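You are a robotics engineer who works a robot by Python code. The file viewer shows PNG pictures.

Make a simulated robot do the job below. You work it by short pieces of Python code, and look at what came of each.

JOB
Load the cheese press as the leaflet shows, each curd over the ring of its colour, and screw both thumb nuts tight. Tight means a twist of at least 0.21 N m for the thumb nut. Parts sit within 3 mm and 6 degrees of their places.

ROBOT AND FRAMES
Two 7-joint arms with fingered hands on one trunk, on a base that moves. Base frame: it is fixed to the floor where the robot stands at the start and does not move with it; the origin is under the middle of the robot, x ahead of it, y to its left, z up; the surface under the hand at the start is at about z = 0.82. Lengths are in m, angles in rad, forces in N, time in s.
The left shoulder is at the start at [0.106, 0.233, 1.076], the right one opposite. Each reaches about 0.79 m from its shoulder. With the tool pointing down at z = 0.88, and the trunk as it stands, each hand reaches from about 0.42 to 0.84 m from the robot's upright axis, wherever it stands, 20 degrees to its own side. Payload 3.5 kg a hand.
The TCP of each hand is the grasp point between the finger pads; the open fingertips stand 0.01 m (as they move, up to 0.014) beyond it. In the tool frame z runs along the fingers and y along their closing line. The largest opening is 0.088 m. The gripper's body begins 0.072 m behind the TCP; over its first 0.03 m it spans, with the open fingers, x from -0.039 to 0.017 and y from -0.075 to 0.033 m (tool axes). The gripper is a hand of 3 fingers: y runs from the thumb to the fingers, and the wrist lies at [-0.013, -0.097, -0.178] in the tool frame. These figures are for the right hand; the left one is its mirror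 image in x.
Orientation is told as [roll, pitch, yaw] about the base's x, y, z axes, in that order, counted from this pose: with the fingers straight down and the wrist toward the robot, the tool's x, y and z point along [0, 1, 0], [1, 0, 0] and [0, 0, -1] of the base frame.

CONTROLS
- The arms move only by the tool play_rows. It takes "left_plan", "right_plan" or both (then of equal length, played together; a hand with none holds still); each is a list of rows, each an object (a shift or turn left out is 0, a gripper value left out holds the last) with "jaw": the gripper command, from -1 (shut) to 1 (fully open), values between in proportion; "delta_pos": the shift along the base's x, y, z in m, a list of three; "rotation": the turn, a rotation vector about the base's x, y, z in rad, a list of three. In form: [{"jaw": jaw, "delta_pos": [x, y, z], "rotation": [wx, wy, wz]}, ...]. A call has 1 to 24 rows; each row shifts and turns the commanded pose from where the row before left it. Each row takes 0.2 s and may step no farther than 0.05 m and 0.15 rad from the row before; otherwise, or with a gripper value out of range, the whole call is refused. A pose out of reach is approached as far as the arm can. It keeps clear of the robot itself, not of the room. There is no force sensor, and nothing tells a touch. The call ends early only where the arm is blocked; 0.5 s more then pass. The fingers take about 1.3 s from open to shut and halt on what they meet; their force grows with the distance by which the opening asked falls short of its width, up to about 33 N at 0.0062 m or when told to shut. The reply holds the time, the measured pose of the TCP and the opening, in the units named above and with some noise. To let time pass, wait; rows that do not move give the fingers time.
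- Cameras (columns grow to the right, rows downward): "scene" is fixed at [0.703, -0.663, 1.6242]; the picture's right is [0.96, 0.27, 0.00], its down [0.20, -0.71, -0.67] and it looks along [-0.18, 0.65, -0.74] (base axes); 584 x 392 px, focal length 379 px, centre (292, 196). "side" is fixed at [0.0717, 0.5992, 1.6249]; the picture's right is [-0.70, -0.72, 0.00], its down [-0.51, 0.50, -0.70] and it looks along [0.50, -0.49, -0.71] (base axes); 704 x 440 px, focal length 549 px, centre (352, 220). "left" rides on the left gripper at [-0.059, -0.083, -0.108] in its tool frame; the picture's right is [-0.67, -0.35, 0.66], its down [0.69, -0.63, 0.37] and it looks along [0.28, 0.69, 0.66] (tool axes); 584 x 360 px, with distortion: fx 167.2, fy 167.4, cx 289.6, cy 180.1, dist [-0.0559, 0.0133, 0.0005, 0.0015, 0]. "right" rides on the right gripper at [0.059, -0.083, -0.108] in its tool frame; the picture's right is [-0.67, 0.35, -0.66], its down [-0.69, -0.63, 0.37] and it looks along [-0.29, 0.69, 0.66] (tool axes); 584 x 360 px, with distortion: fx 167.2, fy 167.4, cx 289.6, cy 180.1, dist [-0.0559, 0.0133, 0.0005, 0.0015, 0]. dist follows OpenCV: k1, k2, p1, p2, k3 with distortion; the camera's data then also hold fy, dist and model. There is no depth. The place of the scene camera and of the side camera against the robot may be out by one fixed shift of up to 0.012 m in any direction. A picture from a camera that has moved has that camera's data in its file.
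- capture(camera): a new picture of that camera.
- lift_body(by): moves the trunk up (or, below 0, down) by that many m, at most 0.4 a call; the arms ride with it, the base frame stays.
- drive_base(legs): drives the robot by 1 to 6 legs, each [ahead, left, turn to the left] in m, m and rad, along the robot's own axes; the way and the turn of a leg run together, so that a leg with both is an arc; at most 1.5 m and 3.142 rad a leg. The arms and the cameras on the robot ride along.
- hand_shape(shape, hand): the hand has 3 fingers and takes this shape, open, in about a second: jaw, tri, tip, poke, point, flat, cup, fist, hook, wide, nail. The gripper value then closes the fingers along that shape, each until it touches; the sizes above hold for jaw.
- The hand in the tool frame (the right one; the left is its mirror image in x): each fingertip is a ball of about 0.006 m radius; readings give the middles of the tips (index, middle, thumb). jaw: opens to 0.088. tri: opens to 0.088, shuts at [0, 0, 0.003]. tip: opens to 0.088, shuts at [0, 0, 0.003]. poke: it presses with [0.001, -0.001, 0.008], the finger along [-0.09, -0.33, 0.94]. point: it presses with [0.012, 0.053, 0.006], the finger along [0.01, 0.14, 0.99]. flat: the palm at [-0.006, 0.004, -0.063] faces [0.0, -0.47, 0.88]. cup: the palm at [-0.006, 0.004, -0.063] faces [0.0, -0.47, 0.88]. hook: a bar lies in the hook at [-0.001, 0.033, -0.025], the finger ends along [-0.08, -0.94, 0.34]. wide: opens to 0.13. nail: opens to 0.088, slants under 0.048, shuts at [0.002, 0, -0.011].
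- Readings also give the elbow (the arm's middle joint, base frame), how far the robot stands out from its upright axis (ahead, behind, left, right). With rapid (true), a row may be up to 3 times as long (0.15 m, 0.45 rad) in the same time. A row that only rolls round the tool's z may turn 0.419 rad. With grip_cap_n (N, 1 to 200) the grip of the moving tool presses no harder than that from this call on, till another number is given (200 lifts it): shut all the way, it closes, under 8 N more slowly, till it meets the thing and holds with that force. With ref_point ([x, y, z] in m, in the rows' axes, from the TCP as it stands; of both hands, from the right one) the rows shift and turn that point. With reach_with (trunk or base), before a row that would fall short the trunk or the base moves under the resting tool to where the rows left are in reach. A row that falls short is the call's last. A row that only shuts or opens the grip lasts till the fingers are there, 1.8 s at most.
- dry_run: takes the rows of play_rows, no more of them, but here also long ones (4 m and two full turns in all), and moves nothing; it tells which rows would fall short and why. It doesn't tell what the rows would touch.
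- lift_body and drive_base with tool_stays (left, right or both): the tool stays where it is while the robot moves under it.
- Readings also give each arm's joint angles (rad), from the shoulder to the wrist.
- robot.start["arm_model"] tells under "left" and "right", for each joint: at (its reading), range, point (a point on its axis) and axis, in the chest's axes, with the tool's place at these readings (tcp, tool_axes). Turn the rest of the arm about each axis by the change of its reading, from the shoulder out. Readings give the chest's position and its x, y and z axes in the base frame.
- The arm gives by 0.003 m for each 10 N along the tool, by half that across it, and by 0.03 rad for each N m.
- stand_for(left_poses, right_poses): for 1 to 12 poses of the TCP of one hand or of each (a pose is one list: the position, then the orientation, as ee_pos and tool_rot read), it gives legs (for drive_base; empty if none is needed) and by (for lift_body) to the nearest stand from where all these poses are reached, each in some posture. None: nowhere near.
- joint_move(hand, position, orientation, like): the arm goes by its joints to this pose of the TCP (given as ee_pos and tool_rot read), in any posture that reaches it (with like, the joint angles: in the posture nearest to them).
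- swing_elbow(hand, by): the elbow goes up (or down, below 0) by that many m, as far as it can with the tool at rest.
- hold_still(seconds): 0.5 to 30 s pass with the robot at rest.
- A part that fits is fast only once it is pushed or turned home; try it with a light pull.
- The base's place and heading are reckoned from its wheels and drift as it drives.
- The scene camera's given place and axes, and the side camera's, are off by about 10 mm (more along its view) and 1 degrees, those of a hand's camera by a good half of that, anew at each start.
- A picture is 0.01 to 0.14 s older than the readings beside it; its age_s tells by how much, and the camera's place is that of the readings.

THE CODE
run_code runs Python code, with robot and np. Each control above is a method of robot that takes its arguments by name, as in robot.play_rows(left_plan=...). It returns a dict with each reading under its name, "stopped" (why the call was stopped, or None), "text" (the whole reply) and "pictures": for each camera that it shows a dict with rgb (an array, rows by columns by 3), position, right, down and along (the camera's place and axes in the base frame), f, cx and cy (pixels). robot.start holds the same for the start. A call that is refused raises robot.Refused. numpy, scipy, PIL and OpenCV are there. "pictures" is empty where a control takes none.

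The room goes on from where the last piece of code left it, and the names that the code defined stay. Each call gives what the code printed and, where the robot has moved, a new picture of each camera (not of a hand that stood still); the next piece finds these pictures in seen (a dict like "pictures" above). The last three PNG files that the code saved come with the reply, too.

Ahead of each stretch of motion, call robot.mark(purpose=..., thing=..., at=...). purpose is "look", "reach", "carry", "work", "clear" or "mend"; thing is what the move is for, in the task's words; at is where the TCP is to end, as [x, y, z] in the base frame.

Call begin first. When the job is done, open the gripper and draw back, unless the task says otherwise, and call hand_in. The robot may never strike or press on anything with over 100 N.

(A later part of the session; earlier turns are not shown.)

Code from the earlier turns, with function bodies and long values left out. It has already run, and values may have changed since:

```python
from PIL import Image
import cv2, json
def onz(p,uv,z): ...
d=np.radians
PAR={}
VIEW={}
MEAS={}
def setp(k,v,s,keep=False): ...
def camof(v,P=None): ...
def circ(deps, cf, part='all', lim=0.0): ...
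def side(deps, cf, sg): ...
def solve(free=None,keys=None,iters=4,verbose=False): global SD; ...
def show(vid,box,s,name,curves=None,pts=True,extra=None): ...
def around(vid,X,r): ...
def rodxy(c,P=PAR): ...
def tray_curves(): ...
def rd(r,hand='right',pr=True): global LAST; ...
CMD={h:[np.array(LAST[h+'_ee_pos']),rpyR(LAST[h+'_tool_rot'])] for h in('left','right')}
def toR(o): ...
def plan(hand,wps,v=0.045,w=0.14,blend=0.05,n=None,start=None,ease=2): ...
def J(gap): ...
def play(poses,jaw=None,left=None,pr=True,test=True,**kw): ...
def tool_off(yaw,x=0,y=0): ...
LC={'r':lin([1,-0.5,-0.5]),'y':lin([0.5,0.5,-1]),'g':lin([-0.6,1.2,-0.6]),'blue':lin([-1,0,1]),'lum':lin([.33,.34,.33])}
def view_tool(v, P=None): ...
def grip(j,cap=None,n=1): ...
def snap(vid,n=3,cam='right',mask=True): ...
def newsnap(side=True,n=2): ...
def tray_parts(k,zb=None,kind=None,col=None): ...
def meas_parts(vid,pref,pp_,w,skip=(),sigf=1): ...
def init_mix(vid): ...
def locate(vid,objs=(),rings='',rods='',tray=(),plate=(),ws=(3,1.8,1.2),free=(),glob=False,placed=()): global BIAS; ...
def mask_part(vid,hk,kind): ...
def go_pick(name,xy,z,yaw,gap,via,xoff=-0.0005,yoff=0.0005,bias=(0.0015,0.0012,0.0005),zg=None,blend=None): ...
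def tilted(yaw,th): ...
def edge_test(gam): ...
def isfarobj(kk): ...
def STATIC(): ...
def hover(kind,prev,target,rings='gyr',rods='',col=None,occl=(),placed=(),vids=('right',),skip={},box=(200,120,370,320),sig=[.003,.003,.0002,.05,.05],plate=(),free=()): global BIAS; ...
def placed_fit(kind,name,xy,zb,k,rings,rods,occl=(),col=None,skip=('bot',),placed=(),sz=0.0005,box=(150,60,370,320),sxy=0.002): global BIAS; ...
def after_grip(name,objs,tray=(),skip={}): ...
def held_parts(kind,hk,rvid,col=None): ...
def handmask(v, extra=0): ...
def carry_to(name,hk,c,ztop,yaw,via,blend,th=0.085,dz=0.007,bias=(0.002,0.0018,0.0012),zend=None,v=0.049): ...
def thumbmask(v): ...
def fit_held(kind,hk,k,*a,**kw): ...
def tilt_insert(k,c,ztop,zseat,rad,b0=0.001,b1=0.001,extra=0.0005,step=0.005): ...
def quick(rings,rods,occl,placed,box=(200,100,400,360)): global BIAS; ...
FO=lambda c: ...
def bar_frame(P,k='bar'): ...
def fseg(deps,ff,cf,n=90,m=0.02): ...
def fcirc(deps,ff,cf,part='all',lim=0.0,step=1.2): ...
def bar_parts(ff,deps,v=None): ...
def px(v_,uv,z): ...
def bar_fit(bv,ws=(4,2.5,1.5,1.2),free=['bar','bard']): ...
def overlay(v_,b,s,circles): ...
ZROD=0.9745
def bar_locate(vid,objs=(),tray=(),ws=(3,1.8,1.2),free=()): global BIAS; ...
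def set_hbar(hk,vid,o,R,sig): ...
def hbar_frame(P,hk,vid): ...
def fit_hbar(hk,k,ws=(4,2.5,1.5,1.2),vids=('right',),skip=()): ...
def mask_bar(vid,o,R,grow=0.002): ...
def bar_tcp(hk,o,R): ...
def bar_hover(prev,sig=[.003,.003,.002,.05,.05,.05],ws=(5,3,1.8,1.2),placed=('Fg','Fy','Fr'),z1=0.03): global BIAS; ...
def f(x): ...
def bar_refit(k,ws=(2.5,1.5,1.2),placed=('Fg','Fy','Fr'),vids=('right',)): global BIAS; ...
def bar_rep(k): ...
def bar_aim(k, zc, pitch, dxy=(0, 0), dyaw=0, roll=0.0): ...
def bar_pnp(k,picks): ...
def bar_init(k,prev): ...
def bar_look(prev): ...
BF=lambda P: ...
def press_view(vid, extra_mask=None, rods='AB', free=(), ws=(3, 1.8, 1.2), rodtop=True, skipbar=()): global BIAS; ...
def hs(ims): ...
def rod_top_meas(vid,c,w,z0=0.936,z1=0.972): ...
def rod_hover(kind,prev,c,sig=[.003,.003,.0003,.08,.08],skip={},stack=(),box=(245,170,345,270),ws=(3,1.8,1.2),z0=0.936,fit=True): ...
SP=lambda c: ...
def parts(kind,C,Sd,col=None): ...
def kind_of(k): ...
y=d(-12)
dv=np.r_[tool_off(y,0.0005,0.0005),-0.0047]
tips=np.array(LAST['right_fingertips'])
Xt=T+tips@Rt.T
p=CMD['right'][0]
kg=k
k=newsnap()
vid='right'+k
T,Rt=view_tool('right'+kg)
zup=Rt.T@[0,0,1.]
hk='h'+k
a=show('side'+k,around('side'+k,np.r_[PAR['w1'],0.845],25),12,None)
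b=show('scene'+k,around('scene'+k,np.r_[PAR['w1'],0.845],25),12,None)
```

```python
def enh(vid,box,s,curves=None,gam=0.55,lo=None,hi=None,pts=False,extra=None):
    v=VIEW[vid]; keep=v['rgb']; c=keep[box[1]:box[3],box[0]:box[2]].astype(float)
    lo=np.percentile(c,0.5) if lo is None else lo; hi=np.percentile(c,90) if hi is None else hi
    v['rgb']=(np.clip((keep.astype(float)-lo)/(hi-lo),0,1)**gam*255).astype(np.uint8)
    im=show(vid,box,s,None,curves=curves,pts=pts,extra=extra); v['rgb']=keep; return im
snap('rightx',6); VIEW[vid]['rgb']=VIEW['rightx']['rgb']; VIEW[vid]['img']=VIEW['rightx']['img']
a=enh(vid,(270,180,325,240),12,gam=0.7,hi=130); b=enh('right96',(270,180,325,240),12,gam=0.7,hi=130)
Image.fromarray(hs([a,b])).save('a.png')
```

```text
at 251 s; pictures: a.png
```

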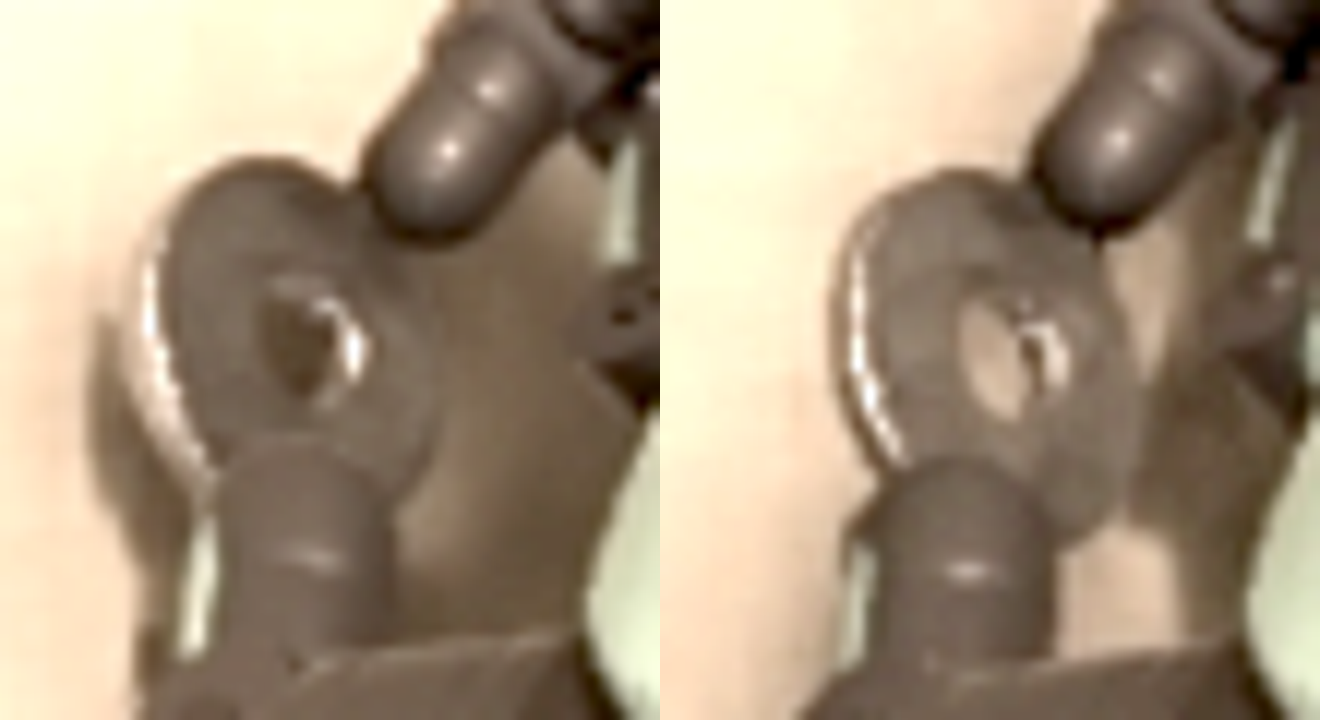

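```python
r=rd(robot.hold_still(seconds=1.0))
k2=newsnap(n=5); 
a=enh(vid,(270,180,325,240),12,gam=0.7,hi=130); b=enh('right'+k2,(270,180,325,240),12,gam=0.7,hi=130)
Image.fromarray(hs([a,b])).save('a.png')
def shift(v1,v2,box):
    A=VIEW[v1]['rgb'][box[1]:box[3],box[0]:box[2]].astype(np.float32).mean(2); B_=VIEW[v2]['rgb'][box[1]:box[3],box[0]:box[2]].astype(np.float32).mean(2)
    M=np.eye(2,3,dtype=np.float32); cv2.findTransformECC(A,B_,M,cv2.MOTION_TRANSLATION,(3,100,1e-6),None,1); return M[:,2]
print('washer',shift(vid,'right'+k2,(280,190,303,215)),'index',shift(vid,'right'+k2,(300,180,318,198)))
```

```text
t 252.0 stop None pos [ 0.6408 -0.3385  0.8397] rot [ 0.004 -0.001 -0.212] gap 0.0209 
   tips [[0.0028, 0.0158, -0.01], [-0.0085, -0.0029, -0.0457], [0.001, -0.0177, -0.0111]] q [1.374, 1.756, -1.564, 1.44, -1.766, 0.646, -2.742]
washer [-0.0093  0.0801] index [-0.0509 -0.0057]
at 252 s; pictures: scene, side, a.png
```

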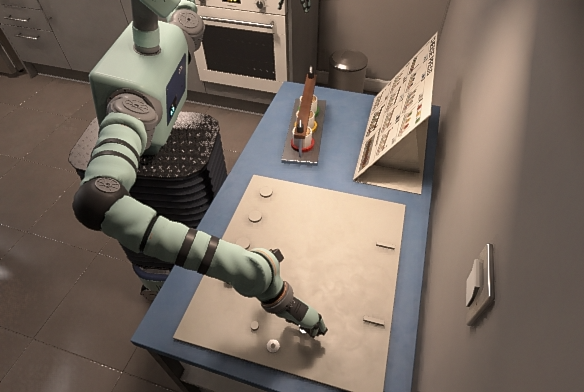

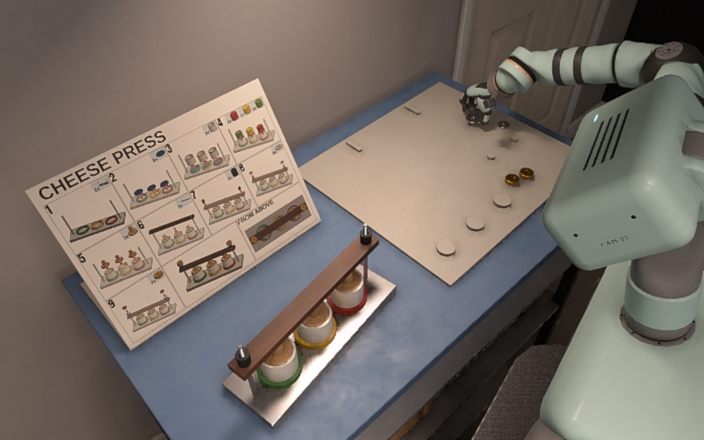

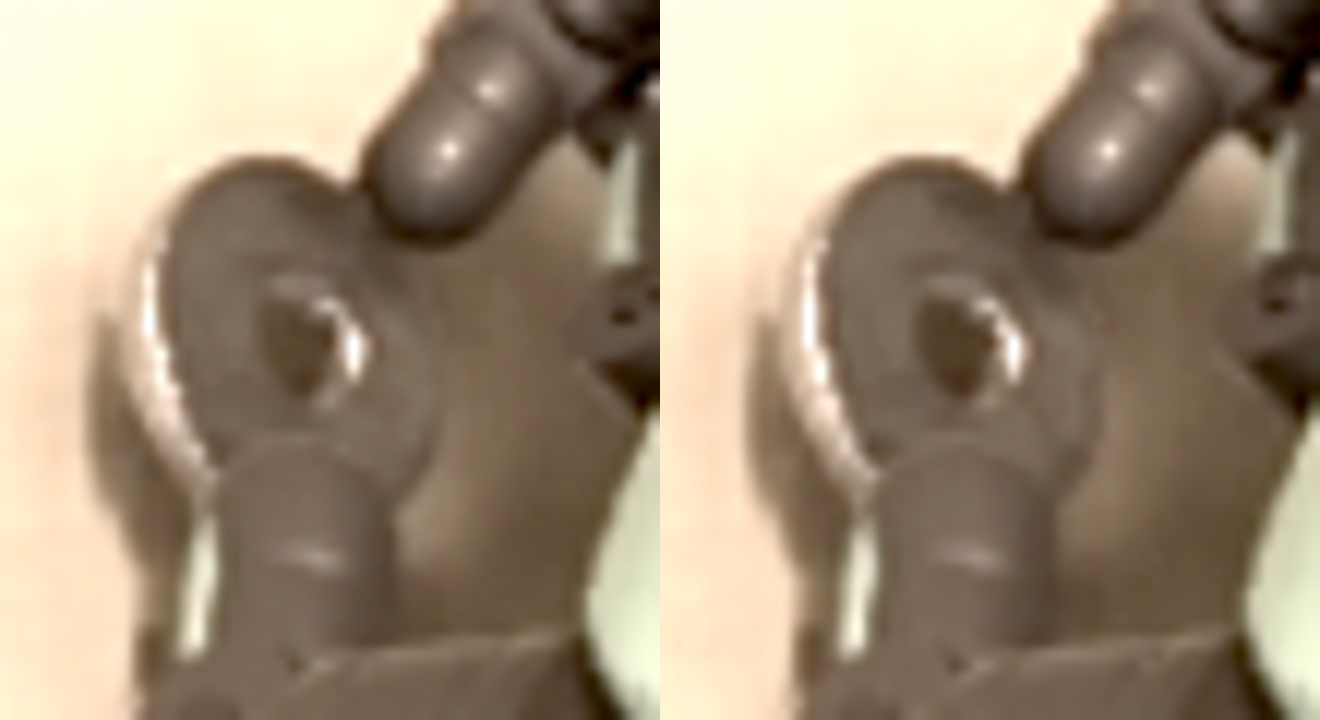

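```python
setp(hk,[0.0028,0.0009,-0.0014,0,0],[.003,.003,.002,.2,.2])
p=CMD['right'][0]; y0=y; y=d(25)
r=carry_to('washer',hk,rodxy('B'),ZROD,y,lambda T,Rt:[((p[0]-0.002,p[1]+0.005,0.92),y0),((0.59,0.12,0.99),d(12)),((0.53,0.37,1.015),d(23)),(T+[0.002,0,0.028],Rt)],[0.05,0.08,0.05,0.02],th=0,dz=0.008,zend=0.955,bias=(-0.0003,0.0028,0.002),v=0.046)
k=newsnap(n=5); vid='right'+k; hk0=hk; hk='h'+k; init_mix(vid); setp(hk,PAR[hk0],[.003,.003,.002,.2,.2]); mask_part(vid,hk,'wash')
press_view(vid,extra_mask=[SP('A'),SP('B')])
def rodc(c,z0=0.954): return [side([],lambda P:(*rodxy(c,P),z0,ZROD-0.002,0.004),sg) for sg in(1,-1)]+[circ([],lambda P:(*rodxy(c,P),ZROD,0.003))]
cv=[c for c,_ in held_parts('wash',hk,vid).values()]+rodc('B')
Image.fromarray(hs([enh(vid,(250,175,325,250),9,gam=0.7,hi=170),enh(vid,(250,175,325,250),9,gam=0.7,hi=170,curves=cv)])).save('a.png')
Image.fromarray(hs([show(cam+k,around(cam+k,np.r_[rodxy('B'),0.975],n),600/(2*n),None,curves=cv,pts=False) for cam,n in(('side',25),('scene',16))])).save('b.png')
```

```text
25 t 257.8 stop None pos [0.4578 0.4462 0.985 ] rot [0.001 0.001 0.434] gap 0.0 
   tips [[0.0045, 0.0019, -0.0106], [-0.0064, -0.0026, -0.0474], [0.0019, -0.0064, -0.0117]] q [2.208, 0.173, -1.4, 1.241, -2.314, 1.595, -2.251]
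t 258.5 stop None pos [0.4587 0.446  0.9798] rot [0.001 0.002 0.432] gap 0.0 
   tips [[0.0045, 0.0019, -0.0106], [-0.0064, -0.0026, -0.0474], [0.0019, -0.0064, -0.0117]] q [2.201, 0.171, -1.405, 1.246, -2.32, 1.59, -2.241]
   err mm [-1.267   1.5309  0.7   ] rot [ 0.0001  0.0022 -0.0043]
right99 0.169 tcp [0.4587 0.445  0.9798] [0.0003 0.0003 0.0003] bias [-0.0013  0.0005  0.0007  0.0033  0.0013 -0.0038]
at 258 s; pictures: scene, right, side, a.png, b.png
```

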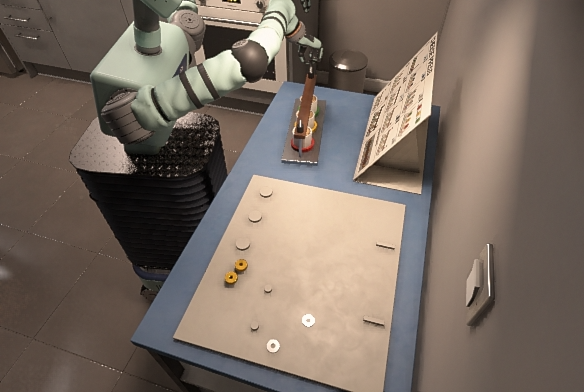

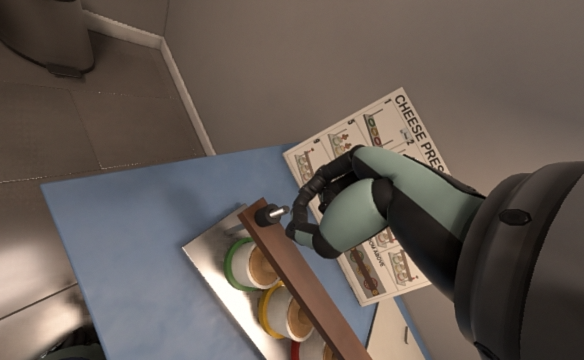

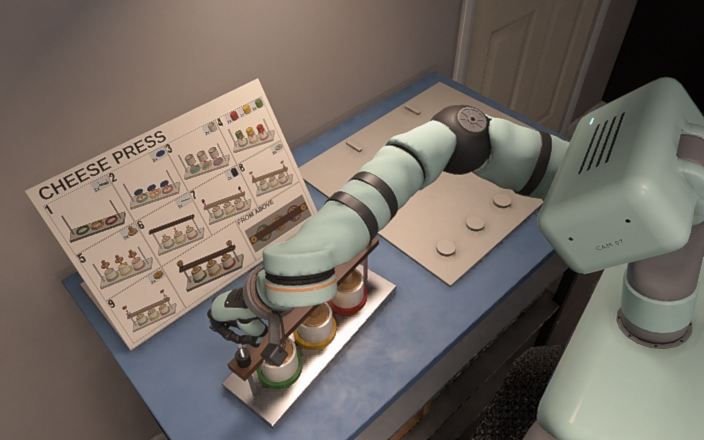

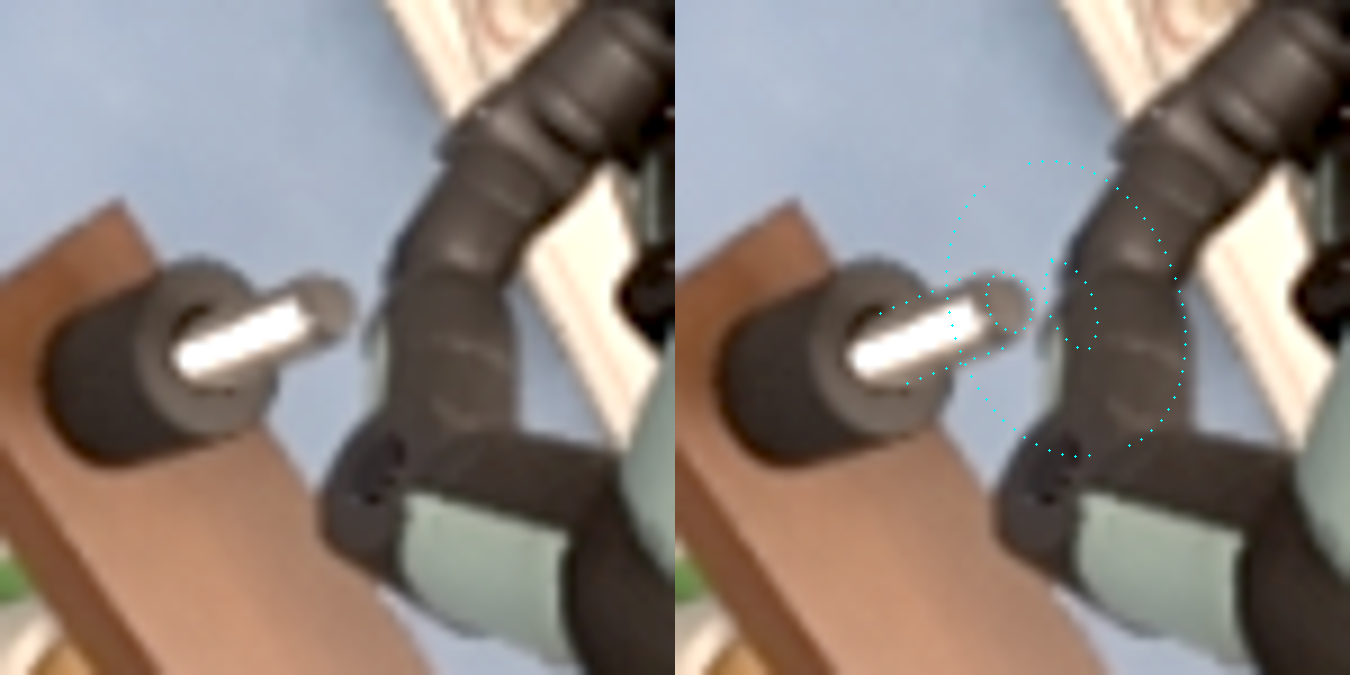

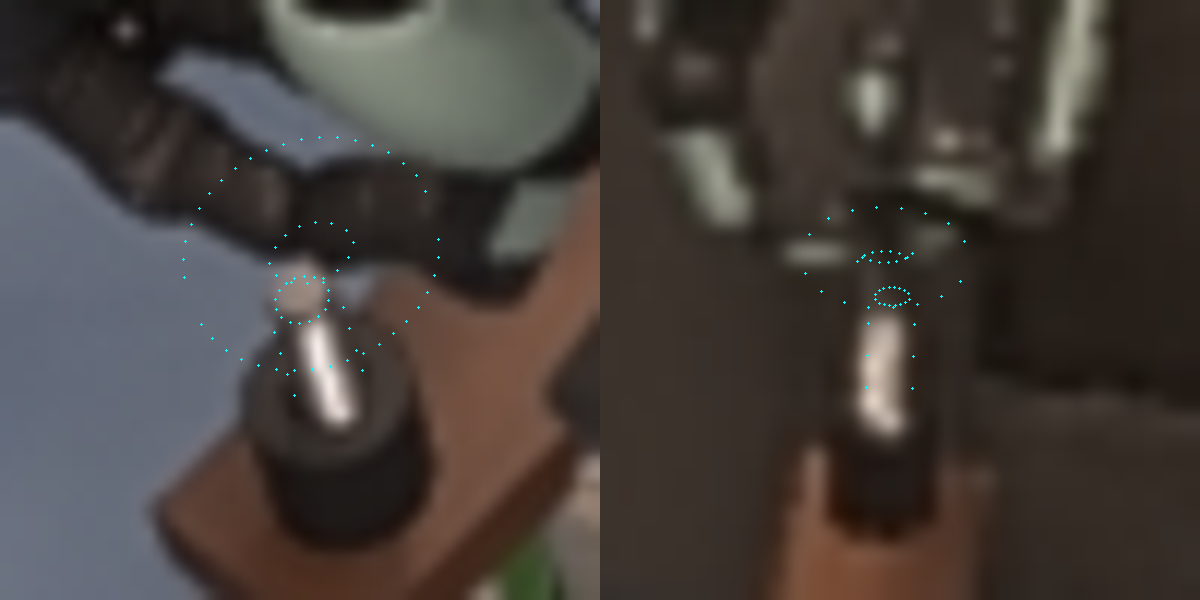

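```python
qs=camof(VIEW['scene'+k]); print(onz(qs,np.array([308.6,320.6]),0.830),onz(qs,np.array([273.2,345.6]),0.830),PAR['w2'])
for key in list(MEAS):
    if key[1][:2]=='w1': MEAS.pop(key)
w0=onz(qs,np.array([308.6,320.6]),0.830)[0][:2]; setp('w1',w0,0.005)
for w in(2,1.2):
    meas_parts('scene'+k,'w1',{n:v_ for n,v_ in tray_parts('w1',col=1).items() if n in('top','bot')},w); solve(['w1'],iters=3)
print(PAR['w1']); show('scene'+k,(285,300,335,345),12,'b.png')
y=d(-10); p=CMD['right'][0]
robot.mark(purpose='mend',thing='washer',at=[float(PAR['w1'][0]),float(PAR['w1'][1]),0.836])
Hh=np.r_[PAR['w1']-tool_off(y,-0.0015,0.001),0.885]-[0.0,0.002,0.0015]
a=plan('right',[((p[0]+0.001,p[1],1.01),d(24)),((0.53,0.35,1.015),d(20)),((0.59,0.12,0.99),d(10)),(Hh+[-0.003,0.008,0.04],y),(Hh,y)],blend=[0.015,0.05,0.08,0.035],ease=3,v=0.049)
r=play(a,[None]*3+[1]*(len(a)-3),grip_cap_n=8)
r=rd(robot.hand_shape(shape='jaw',hand='right'))
r=play(plan('right',[(Hh-[0,0,0.041],y)],v=0.008,ease=1),J(0.04))
k=newsnap(); vid='right'+k; init_mix(vid); print(k)
locate(vid,['w2'],tray=list(tray_curves()))
locate(vid,['w1','w2'],tray=list(tray_curves()),free=['w1'],ws=(1.9,1.8,1.2)); print(PAR['w1'])
T,Rt=view_tool(vid); tips=np.array(LAST['right_fingertips']); Xt=T+tips@Rt.T; print(Xt,'washer in tool',Rt.T@(np.r_[PAR['w1'],0.8267]-T))
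show(vid,(240,150,350,280),8,'a.png',extra=Xt)
```

```text
[[ 0.6446 -0.317   0.83  ]] [[ 0.5871 -0.3881  0.83  ]] [ 0.5866 -0.3881]
[ 0.6439 -0.3158]
t 263.2 stop None pos [ 0.6431 -0.3171  0.8836] rot [ 0.005  0.003 -0.178] gap 0.0874 
   tips [[-0.0001, 0.0484, 0.0016], [-0.0067, -0.0031, -0.0385], [0.0, -0.0499, 0.0012]] q [1.435, 1.803, -1.482, 1.508, -1.805, 0.799, -2.808]
   err mm [-0.0801 -0.9635  0.1   ] rot [ 0.0054  0.0021 -0.0035]
t 264.1 stop None pos [ 0.6416 -0.3166  0.8852] rot [ 0.005  0.002 -0.178] gap 0.0849 
   tips [[0.0052, 0.0497, 0.0014], [-0.0089, 0.0446, 0.004], [0.0, -0.0499, 0.0012]] q [1.433, 1.803, -1.482, 1.506, -1.805, 0.798, -2.81]
t 266.6 stop None pos [ 0.6411 -0.313   0.8434] rot [ 0.005  0.002 -0.178] gap 0.0397 
   tips [[0.0047, 0.0259, 0.0029], [-0.0084, 0.0262, 0.0027], [-0.0002, -0.0266, 0.0025]] q [1.356, 1.759, -1.504, 1.504, -1.84, 0.682, -2.698]
   err mm [-2.0801  3.1365  0.9   ] rot [ 0.0053  0.0011 -0.0035]
100
right100 0.059 tcp [ 0.6415 -0.3143  0.8432] bias [-0.0017  0.0019  0.0007  0.0054  0.0007 -0.0045]
right100 0.085 tcp [ 0.6415 -0.3143  0.8431] bias [-0.0017  0.0018  0.0006  0.0054  0.0005 -0.0046]
[ 0.6439 -0.3157]
[[ 0.6678 -0.3143  0.8402]
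 [ 0.6658 -0.3273  0.8403]
 [ 0.6153 -0.3098  0.8407]] washer in tool [-0.001   0.0026  0.0164]
at 267 s; pictures: scene, right, side, b.png, a.png
```

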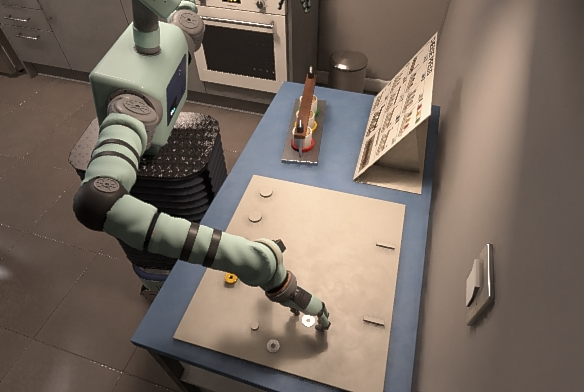

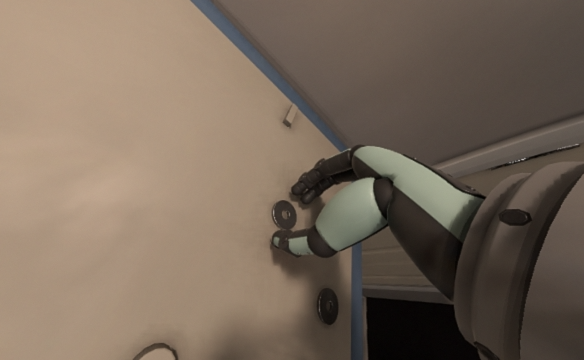

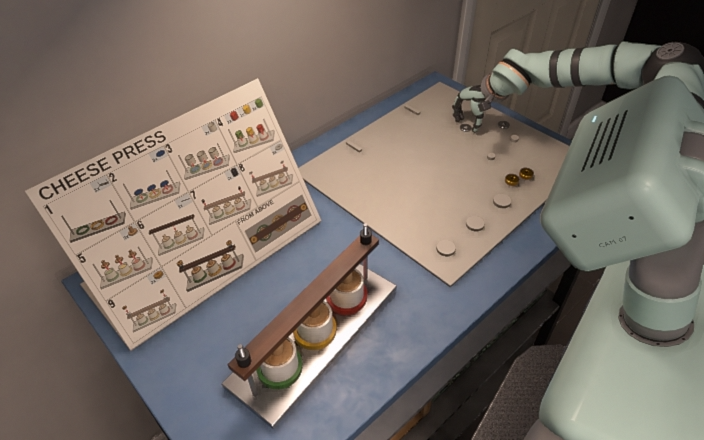

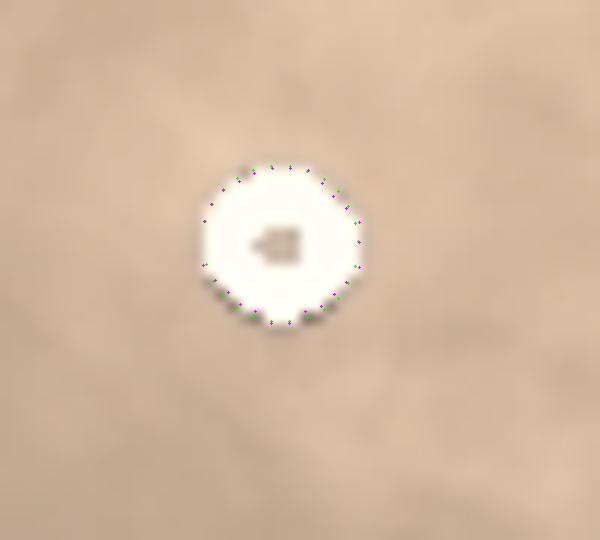

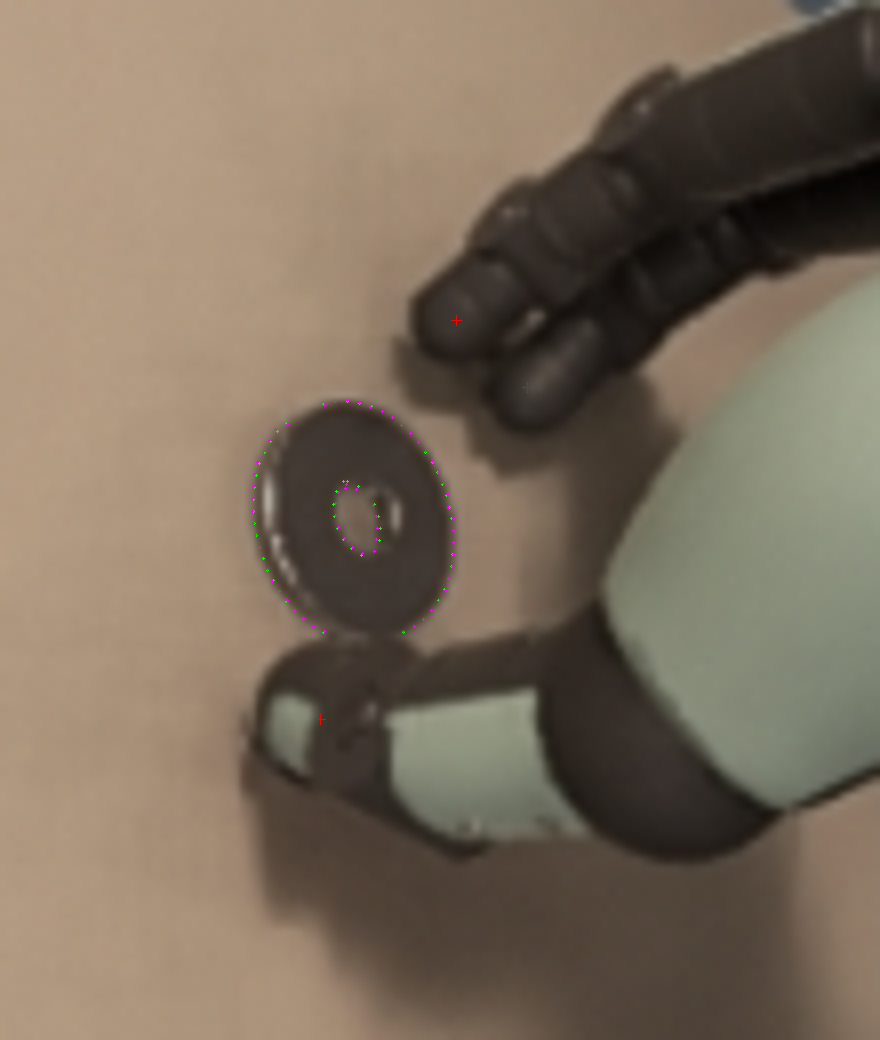

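```python
p=CMD['right'][0]; dv=np.r_[tool_off(y,0.0003,0.0014),-0.0085]
r=play([(p+dv*np.r_[1,1,f],toR(y)) for f in(0.45,0.8,1)],J(0.034),test=False)
r=grip(-1,8)
k=newsnap(); vid='right'+k; init_mix(vid); print(k)
locate(vid,['w2'],tray=list(tray_curves()))
T,Rt=view_tool(vid); tips=np.array(LAST['right_fingertips']); Xt=T+tips@Rt.T; print(Xt,'washer in tool',Rt.T@(np.r_[PAR['w1'],0.8267]-T))
Image.fromarray(hs([enh(vid,(260,175,325,245),10,gam=0.7,hi=150),enh(vid,(260,175,325,245),10,gam=0.7,hi=150,curves=[c for c,_ in tray_parts('w1').values()],extra=Xt)])).save('a.png')
```

```text
t 267.6 stop None pos [ 0.6431 -0.3135  0.8384] rot [ 0.005  0.    -0.177] gap 0.032 
   tips [[0.0053, 0.0216, 0.0027], [-0.0088, 0.0224, 0.0035], [0.0004, -0.0221, 0.0028]] q [1.381, 1.731, -1.562, 1.478, -1.833, 0.649, -2.683]
   err mm [-1.5109  2.5842  4.4   ] rot [ 0.0049 -0.0009 -0.0025]
t 268.3 stop None pos [ 0.6431 -0.3132  0.837 ] rot [ 0.006  0.003 -0.178] gap 0.0237 
   tips [[0.0055, 0.0167, 0.0033], [-0.0089, 0.0164, 0.0026], [-0.0012, -0.0203, 0.0029]] q [1.382, 1.73, -1.562, 1.477, -1.831, 0.654, -2.686]
101
right101 0.07 tcp [ 0.6427 -0.3132  0.838 ] bias [-0.002   0.0029  0.004   0.0063  0.0013 -0.0037]
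[[ 0.6601 -0.3107  0.8347]
 [ 0.6572 -0.3249  0.8353]
 [ 0.6225 -0.3108  0.8351]] washer in tool [-0.0023  0.0017  0.0113]
at 268 s; pictures: scene, right, side, a.png
```

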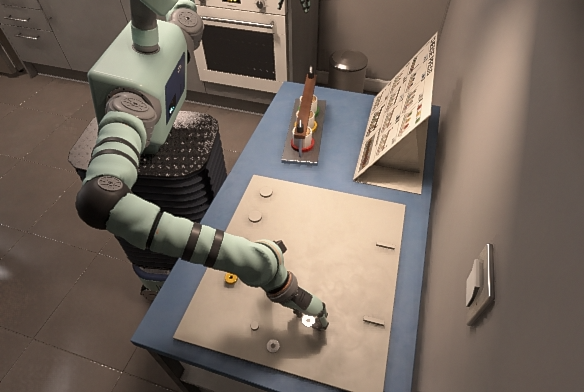

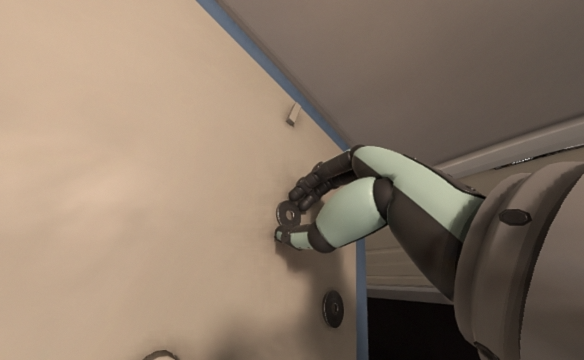

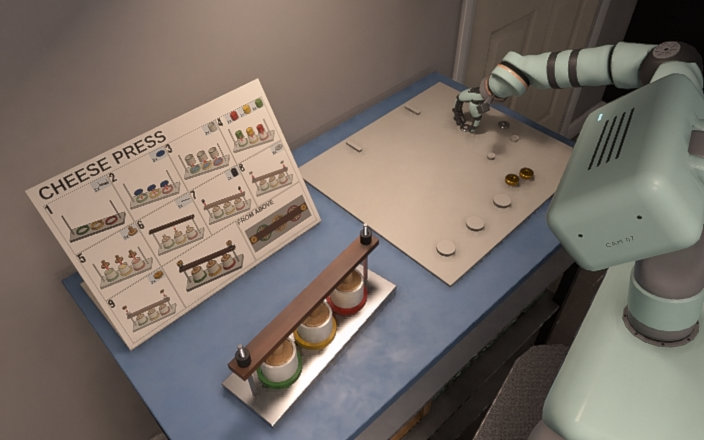

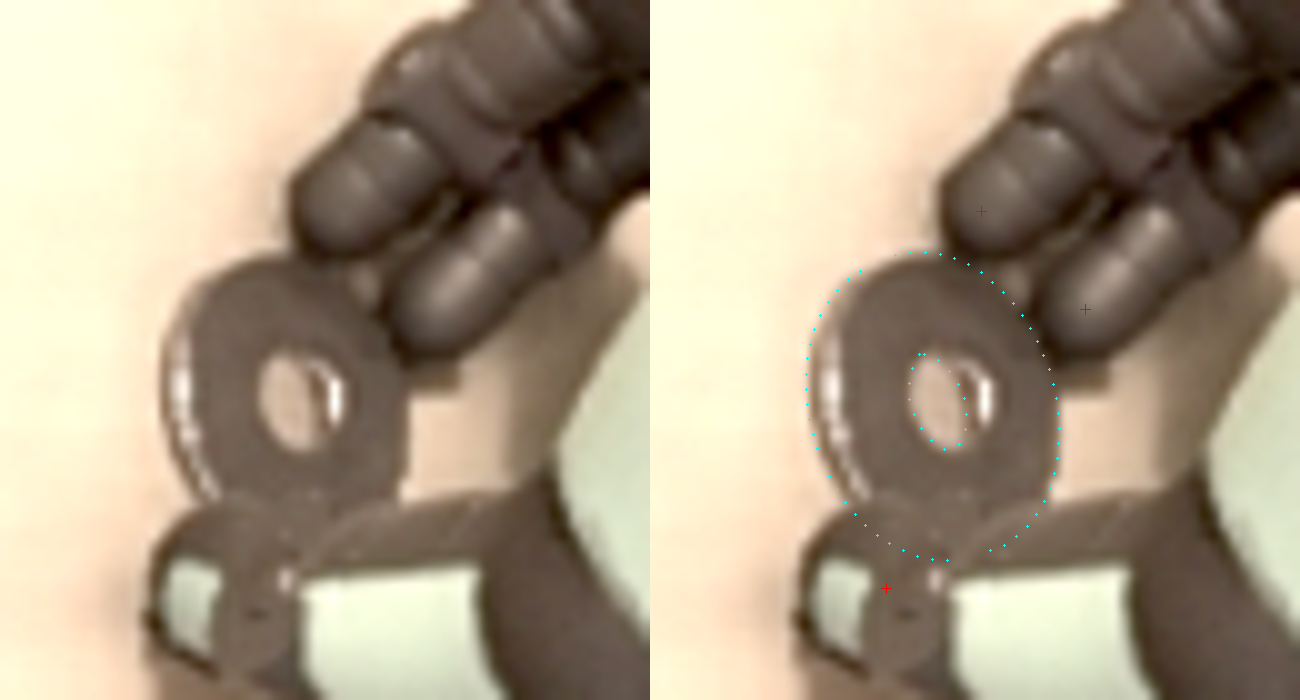

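```python
p=CMD['right'][0]
r=play([(p+[0,0,0.0015],toR(y)),(p+[0,0,0.0016],toR(y))],-1,test=False)
k=newsnap(); vid='right'+k; init_mix(vid); print(k)
locate(vid,['w2'],tray=list(tray_curves()))
T,Rt=view_tool(vid); tips=np.array(LAST['right_fingertips']); Xt=T+tips@Rt.T; print(Xt,'washer in tool',Rt.T@(np.r_[PAR['w1'],0.8267]-T))
Image.fromarray(hs([enh(vid,(260,175,325,245),10,gam=0.7,hi=150),enh(vid,(260,175,325,245),10,gam=0.7,hi=150,curves=[c for c,_ in tray_parts('w1').values()],extra=Xt)])).save('a.png')
```

```text
t 269.2 stop None pos [ 0.6431 -0.3135  0.8382] rot [ 0.005  0.    -0.178] gap 0.0145 
   tips [[0.0047, 0.009, 0.0016], [-0.0102, 0.0112, 0.0025], [0.0007, -0.0134, 0.0024]] q [1.382, 1.735, -1.56, 1.482, -1.834, 0.653, -2.683]
   err mm [-1.5109  2.5842  2.6   ] rot [ 0.0049 -0.0009 -0.0035]
102
right102 0.054 tcp [ 0.643  -0.3137  0.8385] bias [-0.0017  0.0024  0.0029  0.0052 -0.0009 -0.0036]
[[ 0.6526 -0.3107  0.837 ]
 [ 0.6522 -0.3257  0.836 ]
 [ 0.6299 -0.3106  0.8361]] washer in tool [-0.0019  0.0013  0.0118]
at 269 s; pictures: scene, right, side, a.png
```

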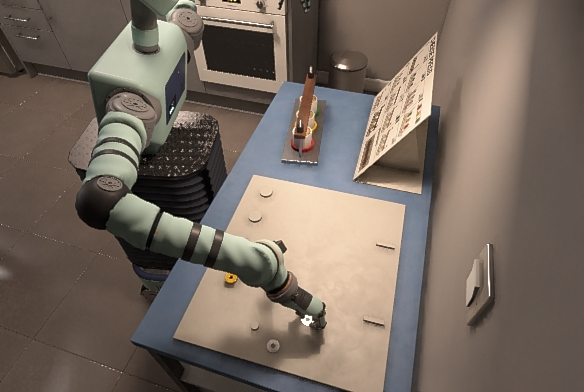

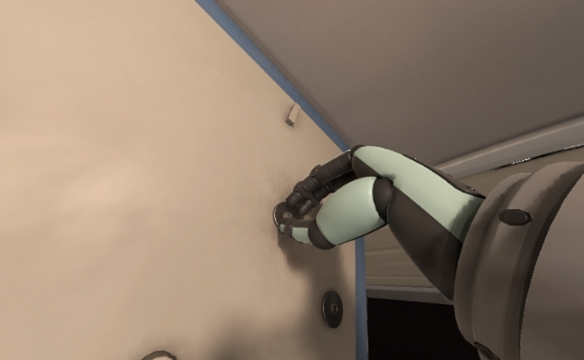

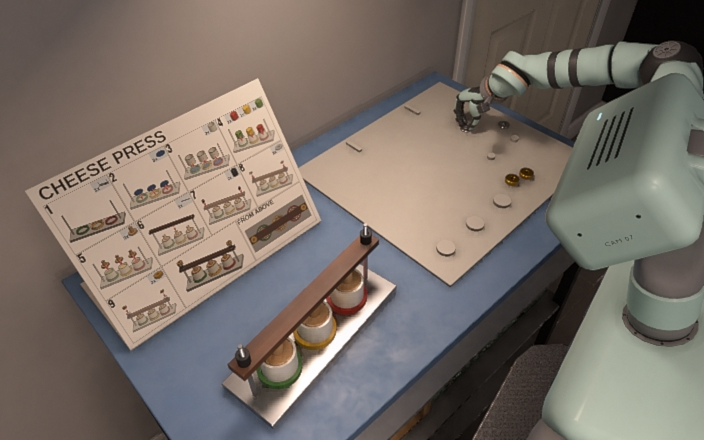

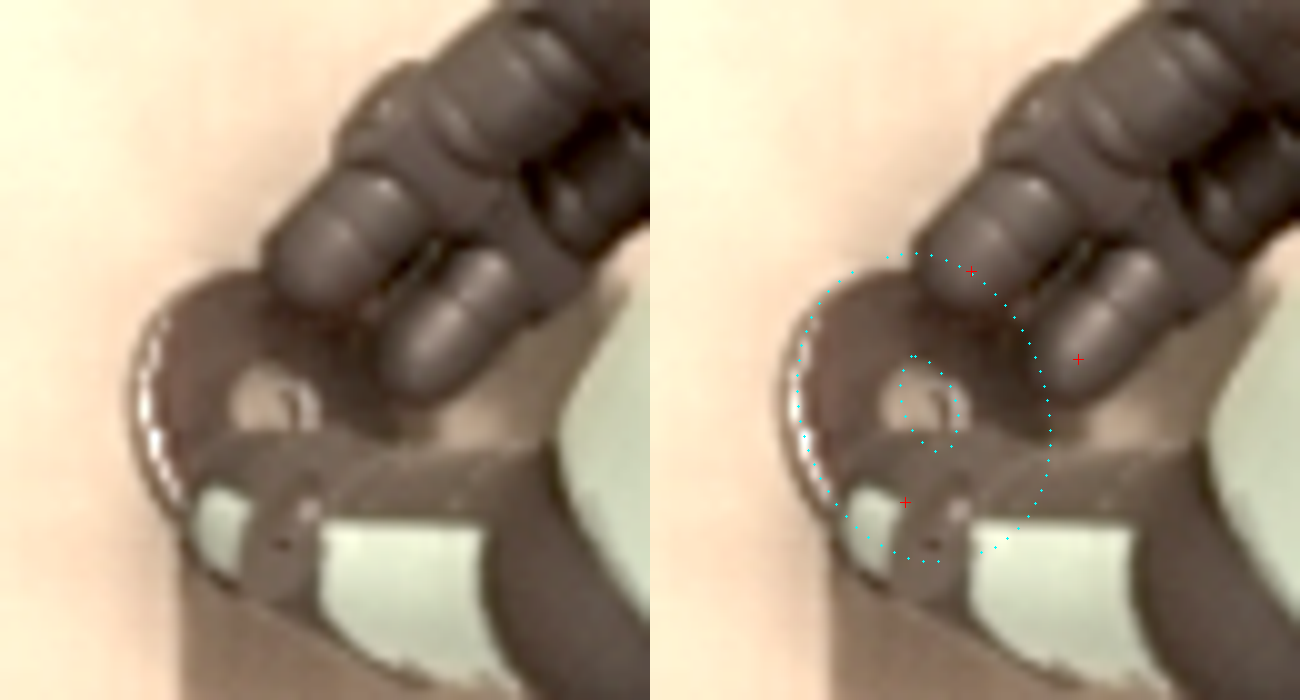

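```python
qs=camof(VIEW['scene99'])
for nm,uv in(('rs1',(254.5,326.5)),('rs2',(268,289))):
    setp(nm,onz(qs,np.array(uv,float),0.834)[0][:2],0.005); print(nm,PAR[nm])
setp('rsd',[0.009,0.0075],[0.002,0.003])
def riser_parts(nm):
    dp=[nm,'rsd','zt']
    return {'top':(circ(dp,lambda P:(*P[nm],P['zt'][0]+P['rsd'][1],P['rsd'][0]),'near',0.1),dict(chan=LC['lum'],pol=1,thr=5)),
            'far':(circ(dp,lambda P:(*P[nm],P['zt'][0]+P['rsd'][1],P['rsd'][0]),'far',0.1),dict(thr=3,sig=0.5)),
            'bot':(circ(dp,lambda P:(*P[nm],P['zt'][0],P['rsd'][0]),'near',0.1),dict(chan=LC['lum'],pol=-1,thr=5))}
rvs=[('right65','rs1'),('right66','rs1'),('right50','rs1'),('right51','rs1'),('right89','rs2'),('right100','rs2')]
ims=[cv2.resize(show(v_,around(v_,np.r_[PAR[n_],0.831],20),9,None,pts=False,curves=[c for c,_ in riser_parts(n_).values()]),(360,360)) for v_,n_ in rvs[:4]]
for w in(3,2,1.2):
    for v_,n_ in rvs[:4]: meas_parts(v_,n_,riser_parts(n_),w)
    e=solve(['rs1','rsd'],iters=3); print(e,PAR['rs1'],PAR['rsd'])
ims2=[cv2.resize(show(v_,around(v_,np.r_[PAR[n_],0.831],20),9,None),(360,360)) for v_,n_ in rvs[:4]]
Image.fromarray(np.vstack([hs(ims),hs(ims2)])).save('a.png')
```

```text
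rs1 [ 0.5373 -0.3618]
rs2 [ 0.5379 -0.2713]
0.29072167698850904 [ 0.5363 -0.3583] [0.0084 0.0081]
0.18138777322670885 [ 0.5362 -0.3583] [0.0086 0.008 ]
0.17251974039425977 [ 0.5362 -0.3583] [0.0086 0.0079]
at 269 s; pictures: a.png
```

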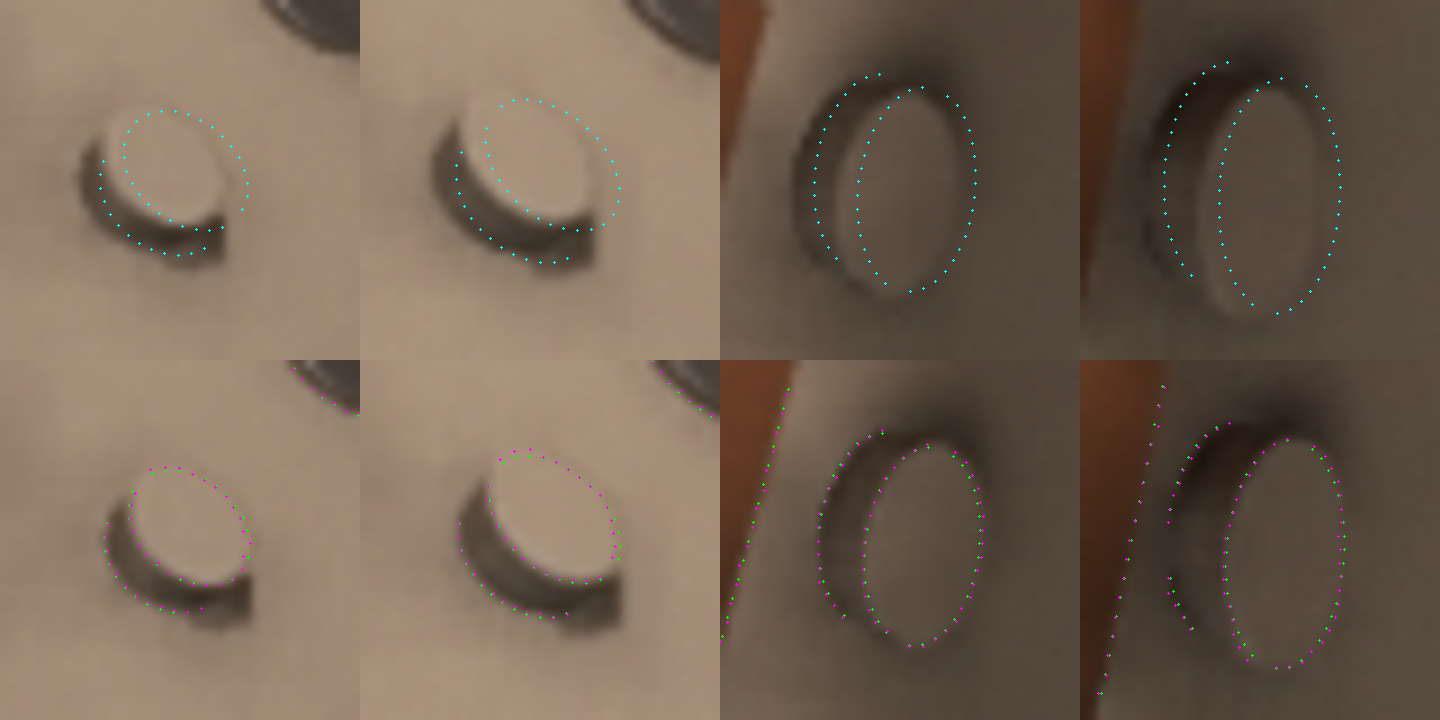

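```python
p=CMD['right'][0]; Rn=tilted(y,0.02)
robot.mark(purpose='mend',thing='washer',at=[0.641,-0.315,0.823])
r=play([(p+[-0.0005,0,0.005],toR(y)),(p+[-0.001,0,0.011],Rn)],[None,J(0.03)],test=False)
r=rd(robot.hand_shape(shape='nail',hand='right'))
k=newsnap(); vid='right'+k; init_mix(vid); print(k)
for key in list(MEAS):
    if key[1][:2]=='w1': MEAS.pop(key)
setp('w1',PAR['w1']+[-0.002,0.0],0.005)
locate(vid,['w2'],tray=list(tray_curves()))
for w in(3,2,1.2): meas_parts(vid,'w1',tray_parts('w1'),w); solve(['w1'],iters=3)
print(PAR['w1']); show(vid,(200,120,400,300),5,'a.png')
```

```text
t 270.1 stop None pos [ 0.6418 -0.3118  0.8477] rot [ 0.006  0.021 -0.178] gap 0.0235 
   tips [[0.0043, 0.0201, 0.004], [-0.0093, 0.02, 0.0024], [0.0005, -0.0197, 0.0032]] q [1.403, 1.74, -1.548, 1.478, -1.808, 0.709, -2.738]
   err mm [-1.8109  4.2842  1.1   ] rot [ 0.0061 -0.0001 -0.0036]
t 271.1 stop None pos [ 0.6419 -0.3119  0.8475] rot [ 0.006  0.021 -0.178] gap 0.0759 
   tips [[-0.0001, 0.0485, 0.0018], [-0.0073, -0.0043, -0.0356], [0.0003, -0.0494, 0.0006]] q [1.403, 1.74, -1.55, 1.478, -1.808, 0.709, -2.737]
103
right103 0.07 tcp [ 0.6429 -0.3127  0.8478] bias [-0.0007  0.0034  0.0012  0.0073 -0.001  -0.0035]
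[ 0.6433 -0.314 ]
at 275 s; pictures: scene, right, side, a.png
```

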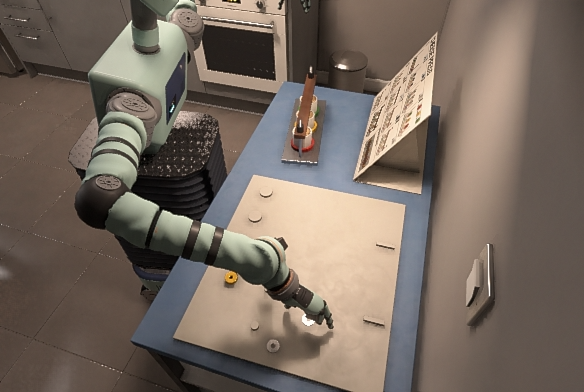

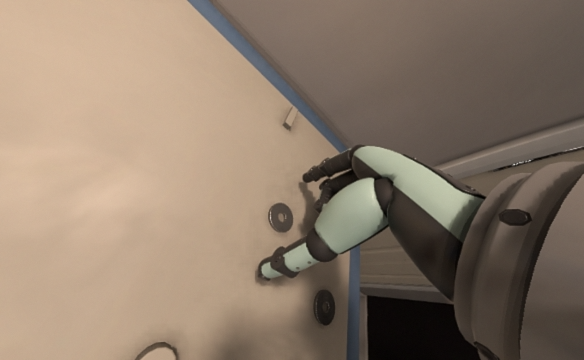

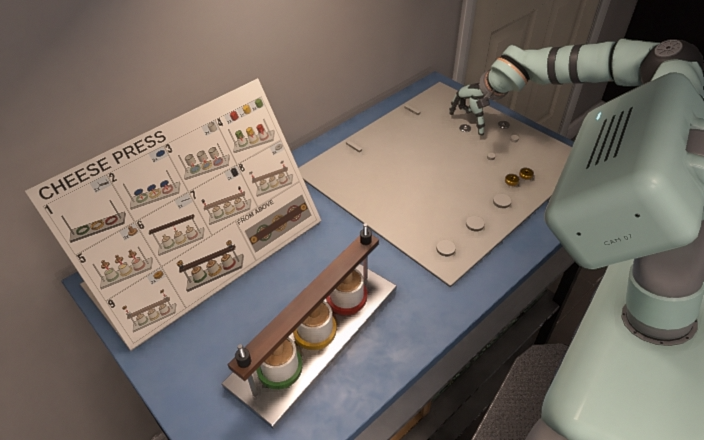

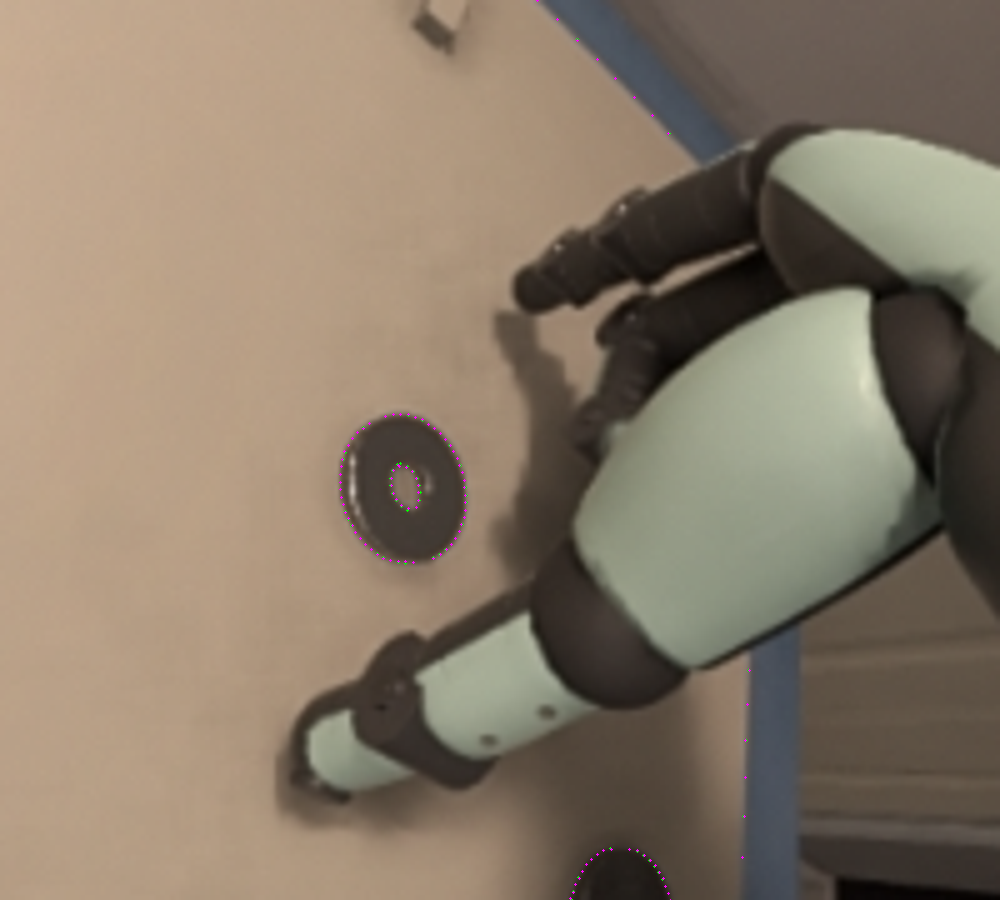

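```python
p=CMD['right'][0]
Tt=np.r_[PAR['w1']-tool_off(y,-0.0003,-0.0003),0.8252]-[-0.0012,0.0025,0.0018]
zs=[0.8455,0.8445,0.843,0.8415,0.840,0.838,0.834,0.829,0.8255,Tt[2]]
r=play([(np.r_[p[:2]+(Tt-p)[:2]*min(1,(i+1)/5),z_],Rn) for i,z_ in enumerate(zs)],J(0.034))
k=newsnap(); vid='right'+k; init_mix(vid); print(k)
locate(vid,['w1','w2'],tray=list(tray_curves()))
T,Rt=view_tool(vid); tips=np.array(LAST['right_fingertips']); Xt=T+tips@Rt.T; print(Xt,'washer in tool',Rt.T@(np.r_[PAR['w1'],0.8267]-T))
show(vid,(250,160,350,280),9,'a.png',extra=Xt)
```

```text
t 279.8 stop None pos [ 0.6439 -0.3143  0.825 ] rot [ 0.006  0.021 -0.178] gap 0.034 
   tips [[0.0012, 0.0233, -0.0109], [-0.0081, -0.0027, -0.0389], [0.0008, -0.0226, -0.011]] q [1.354, 1.709, -1.559, 1.457, -1.817, 0.642, -2.69]
   err mm [-0.9752  1.9203  1.6   ] rot [ 0.0061 -0.0001 -0.0036]
104
right104 0.082 tcp [ 0.6429 -0.3143  0.8241] bias [-0.0019  0.002   0.0007  0.0071 -0.0015 -0.0038]
[[ 0.6663 -0.3173  0.8345]
 [ 0.6395 -0.3222  0.8629]
 [ 0.621  -0.3096  0.8355]] washer in tool [ 0.0004  0.0003 -0.0026]
at 280 s; pictures: scene, right, side, a.png
```

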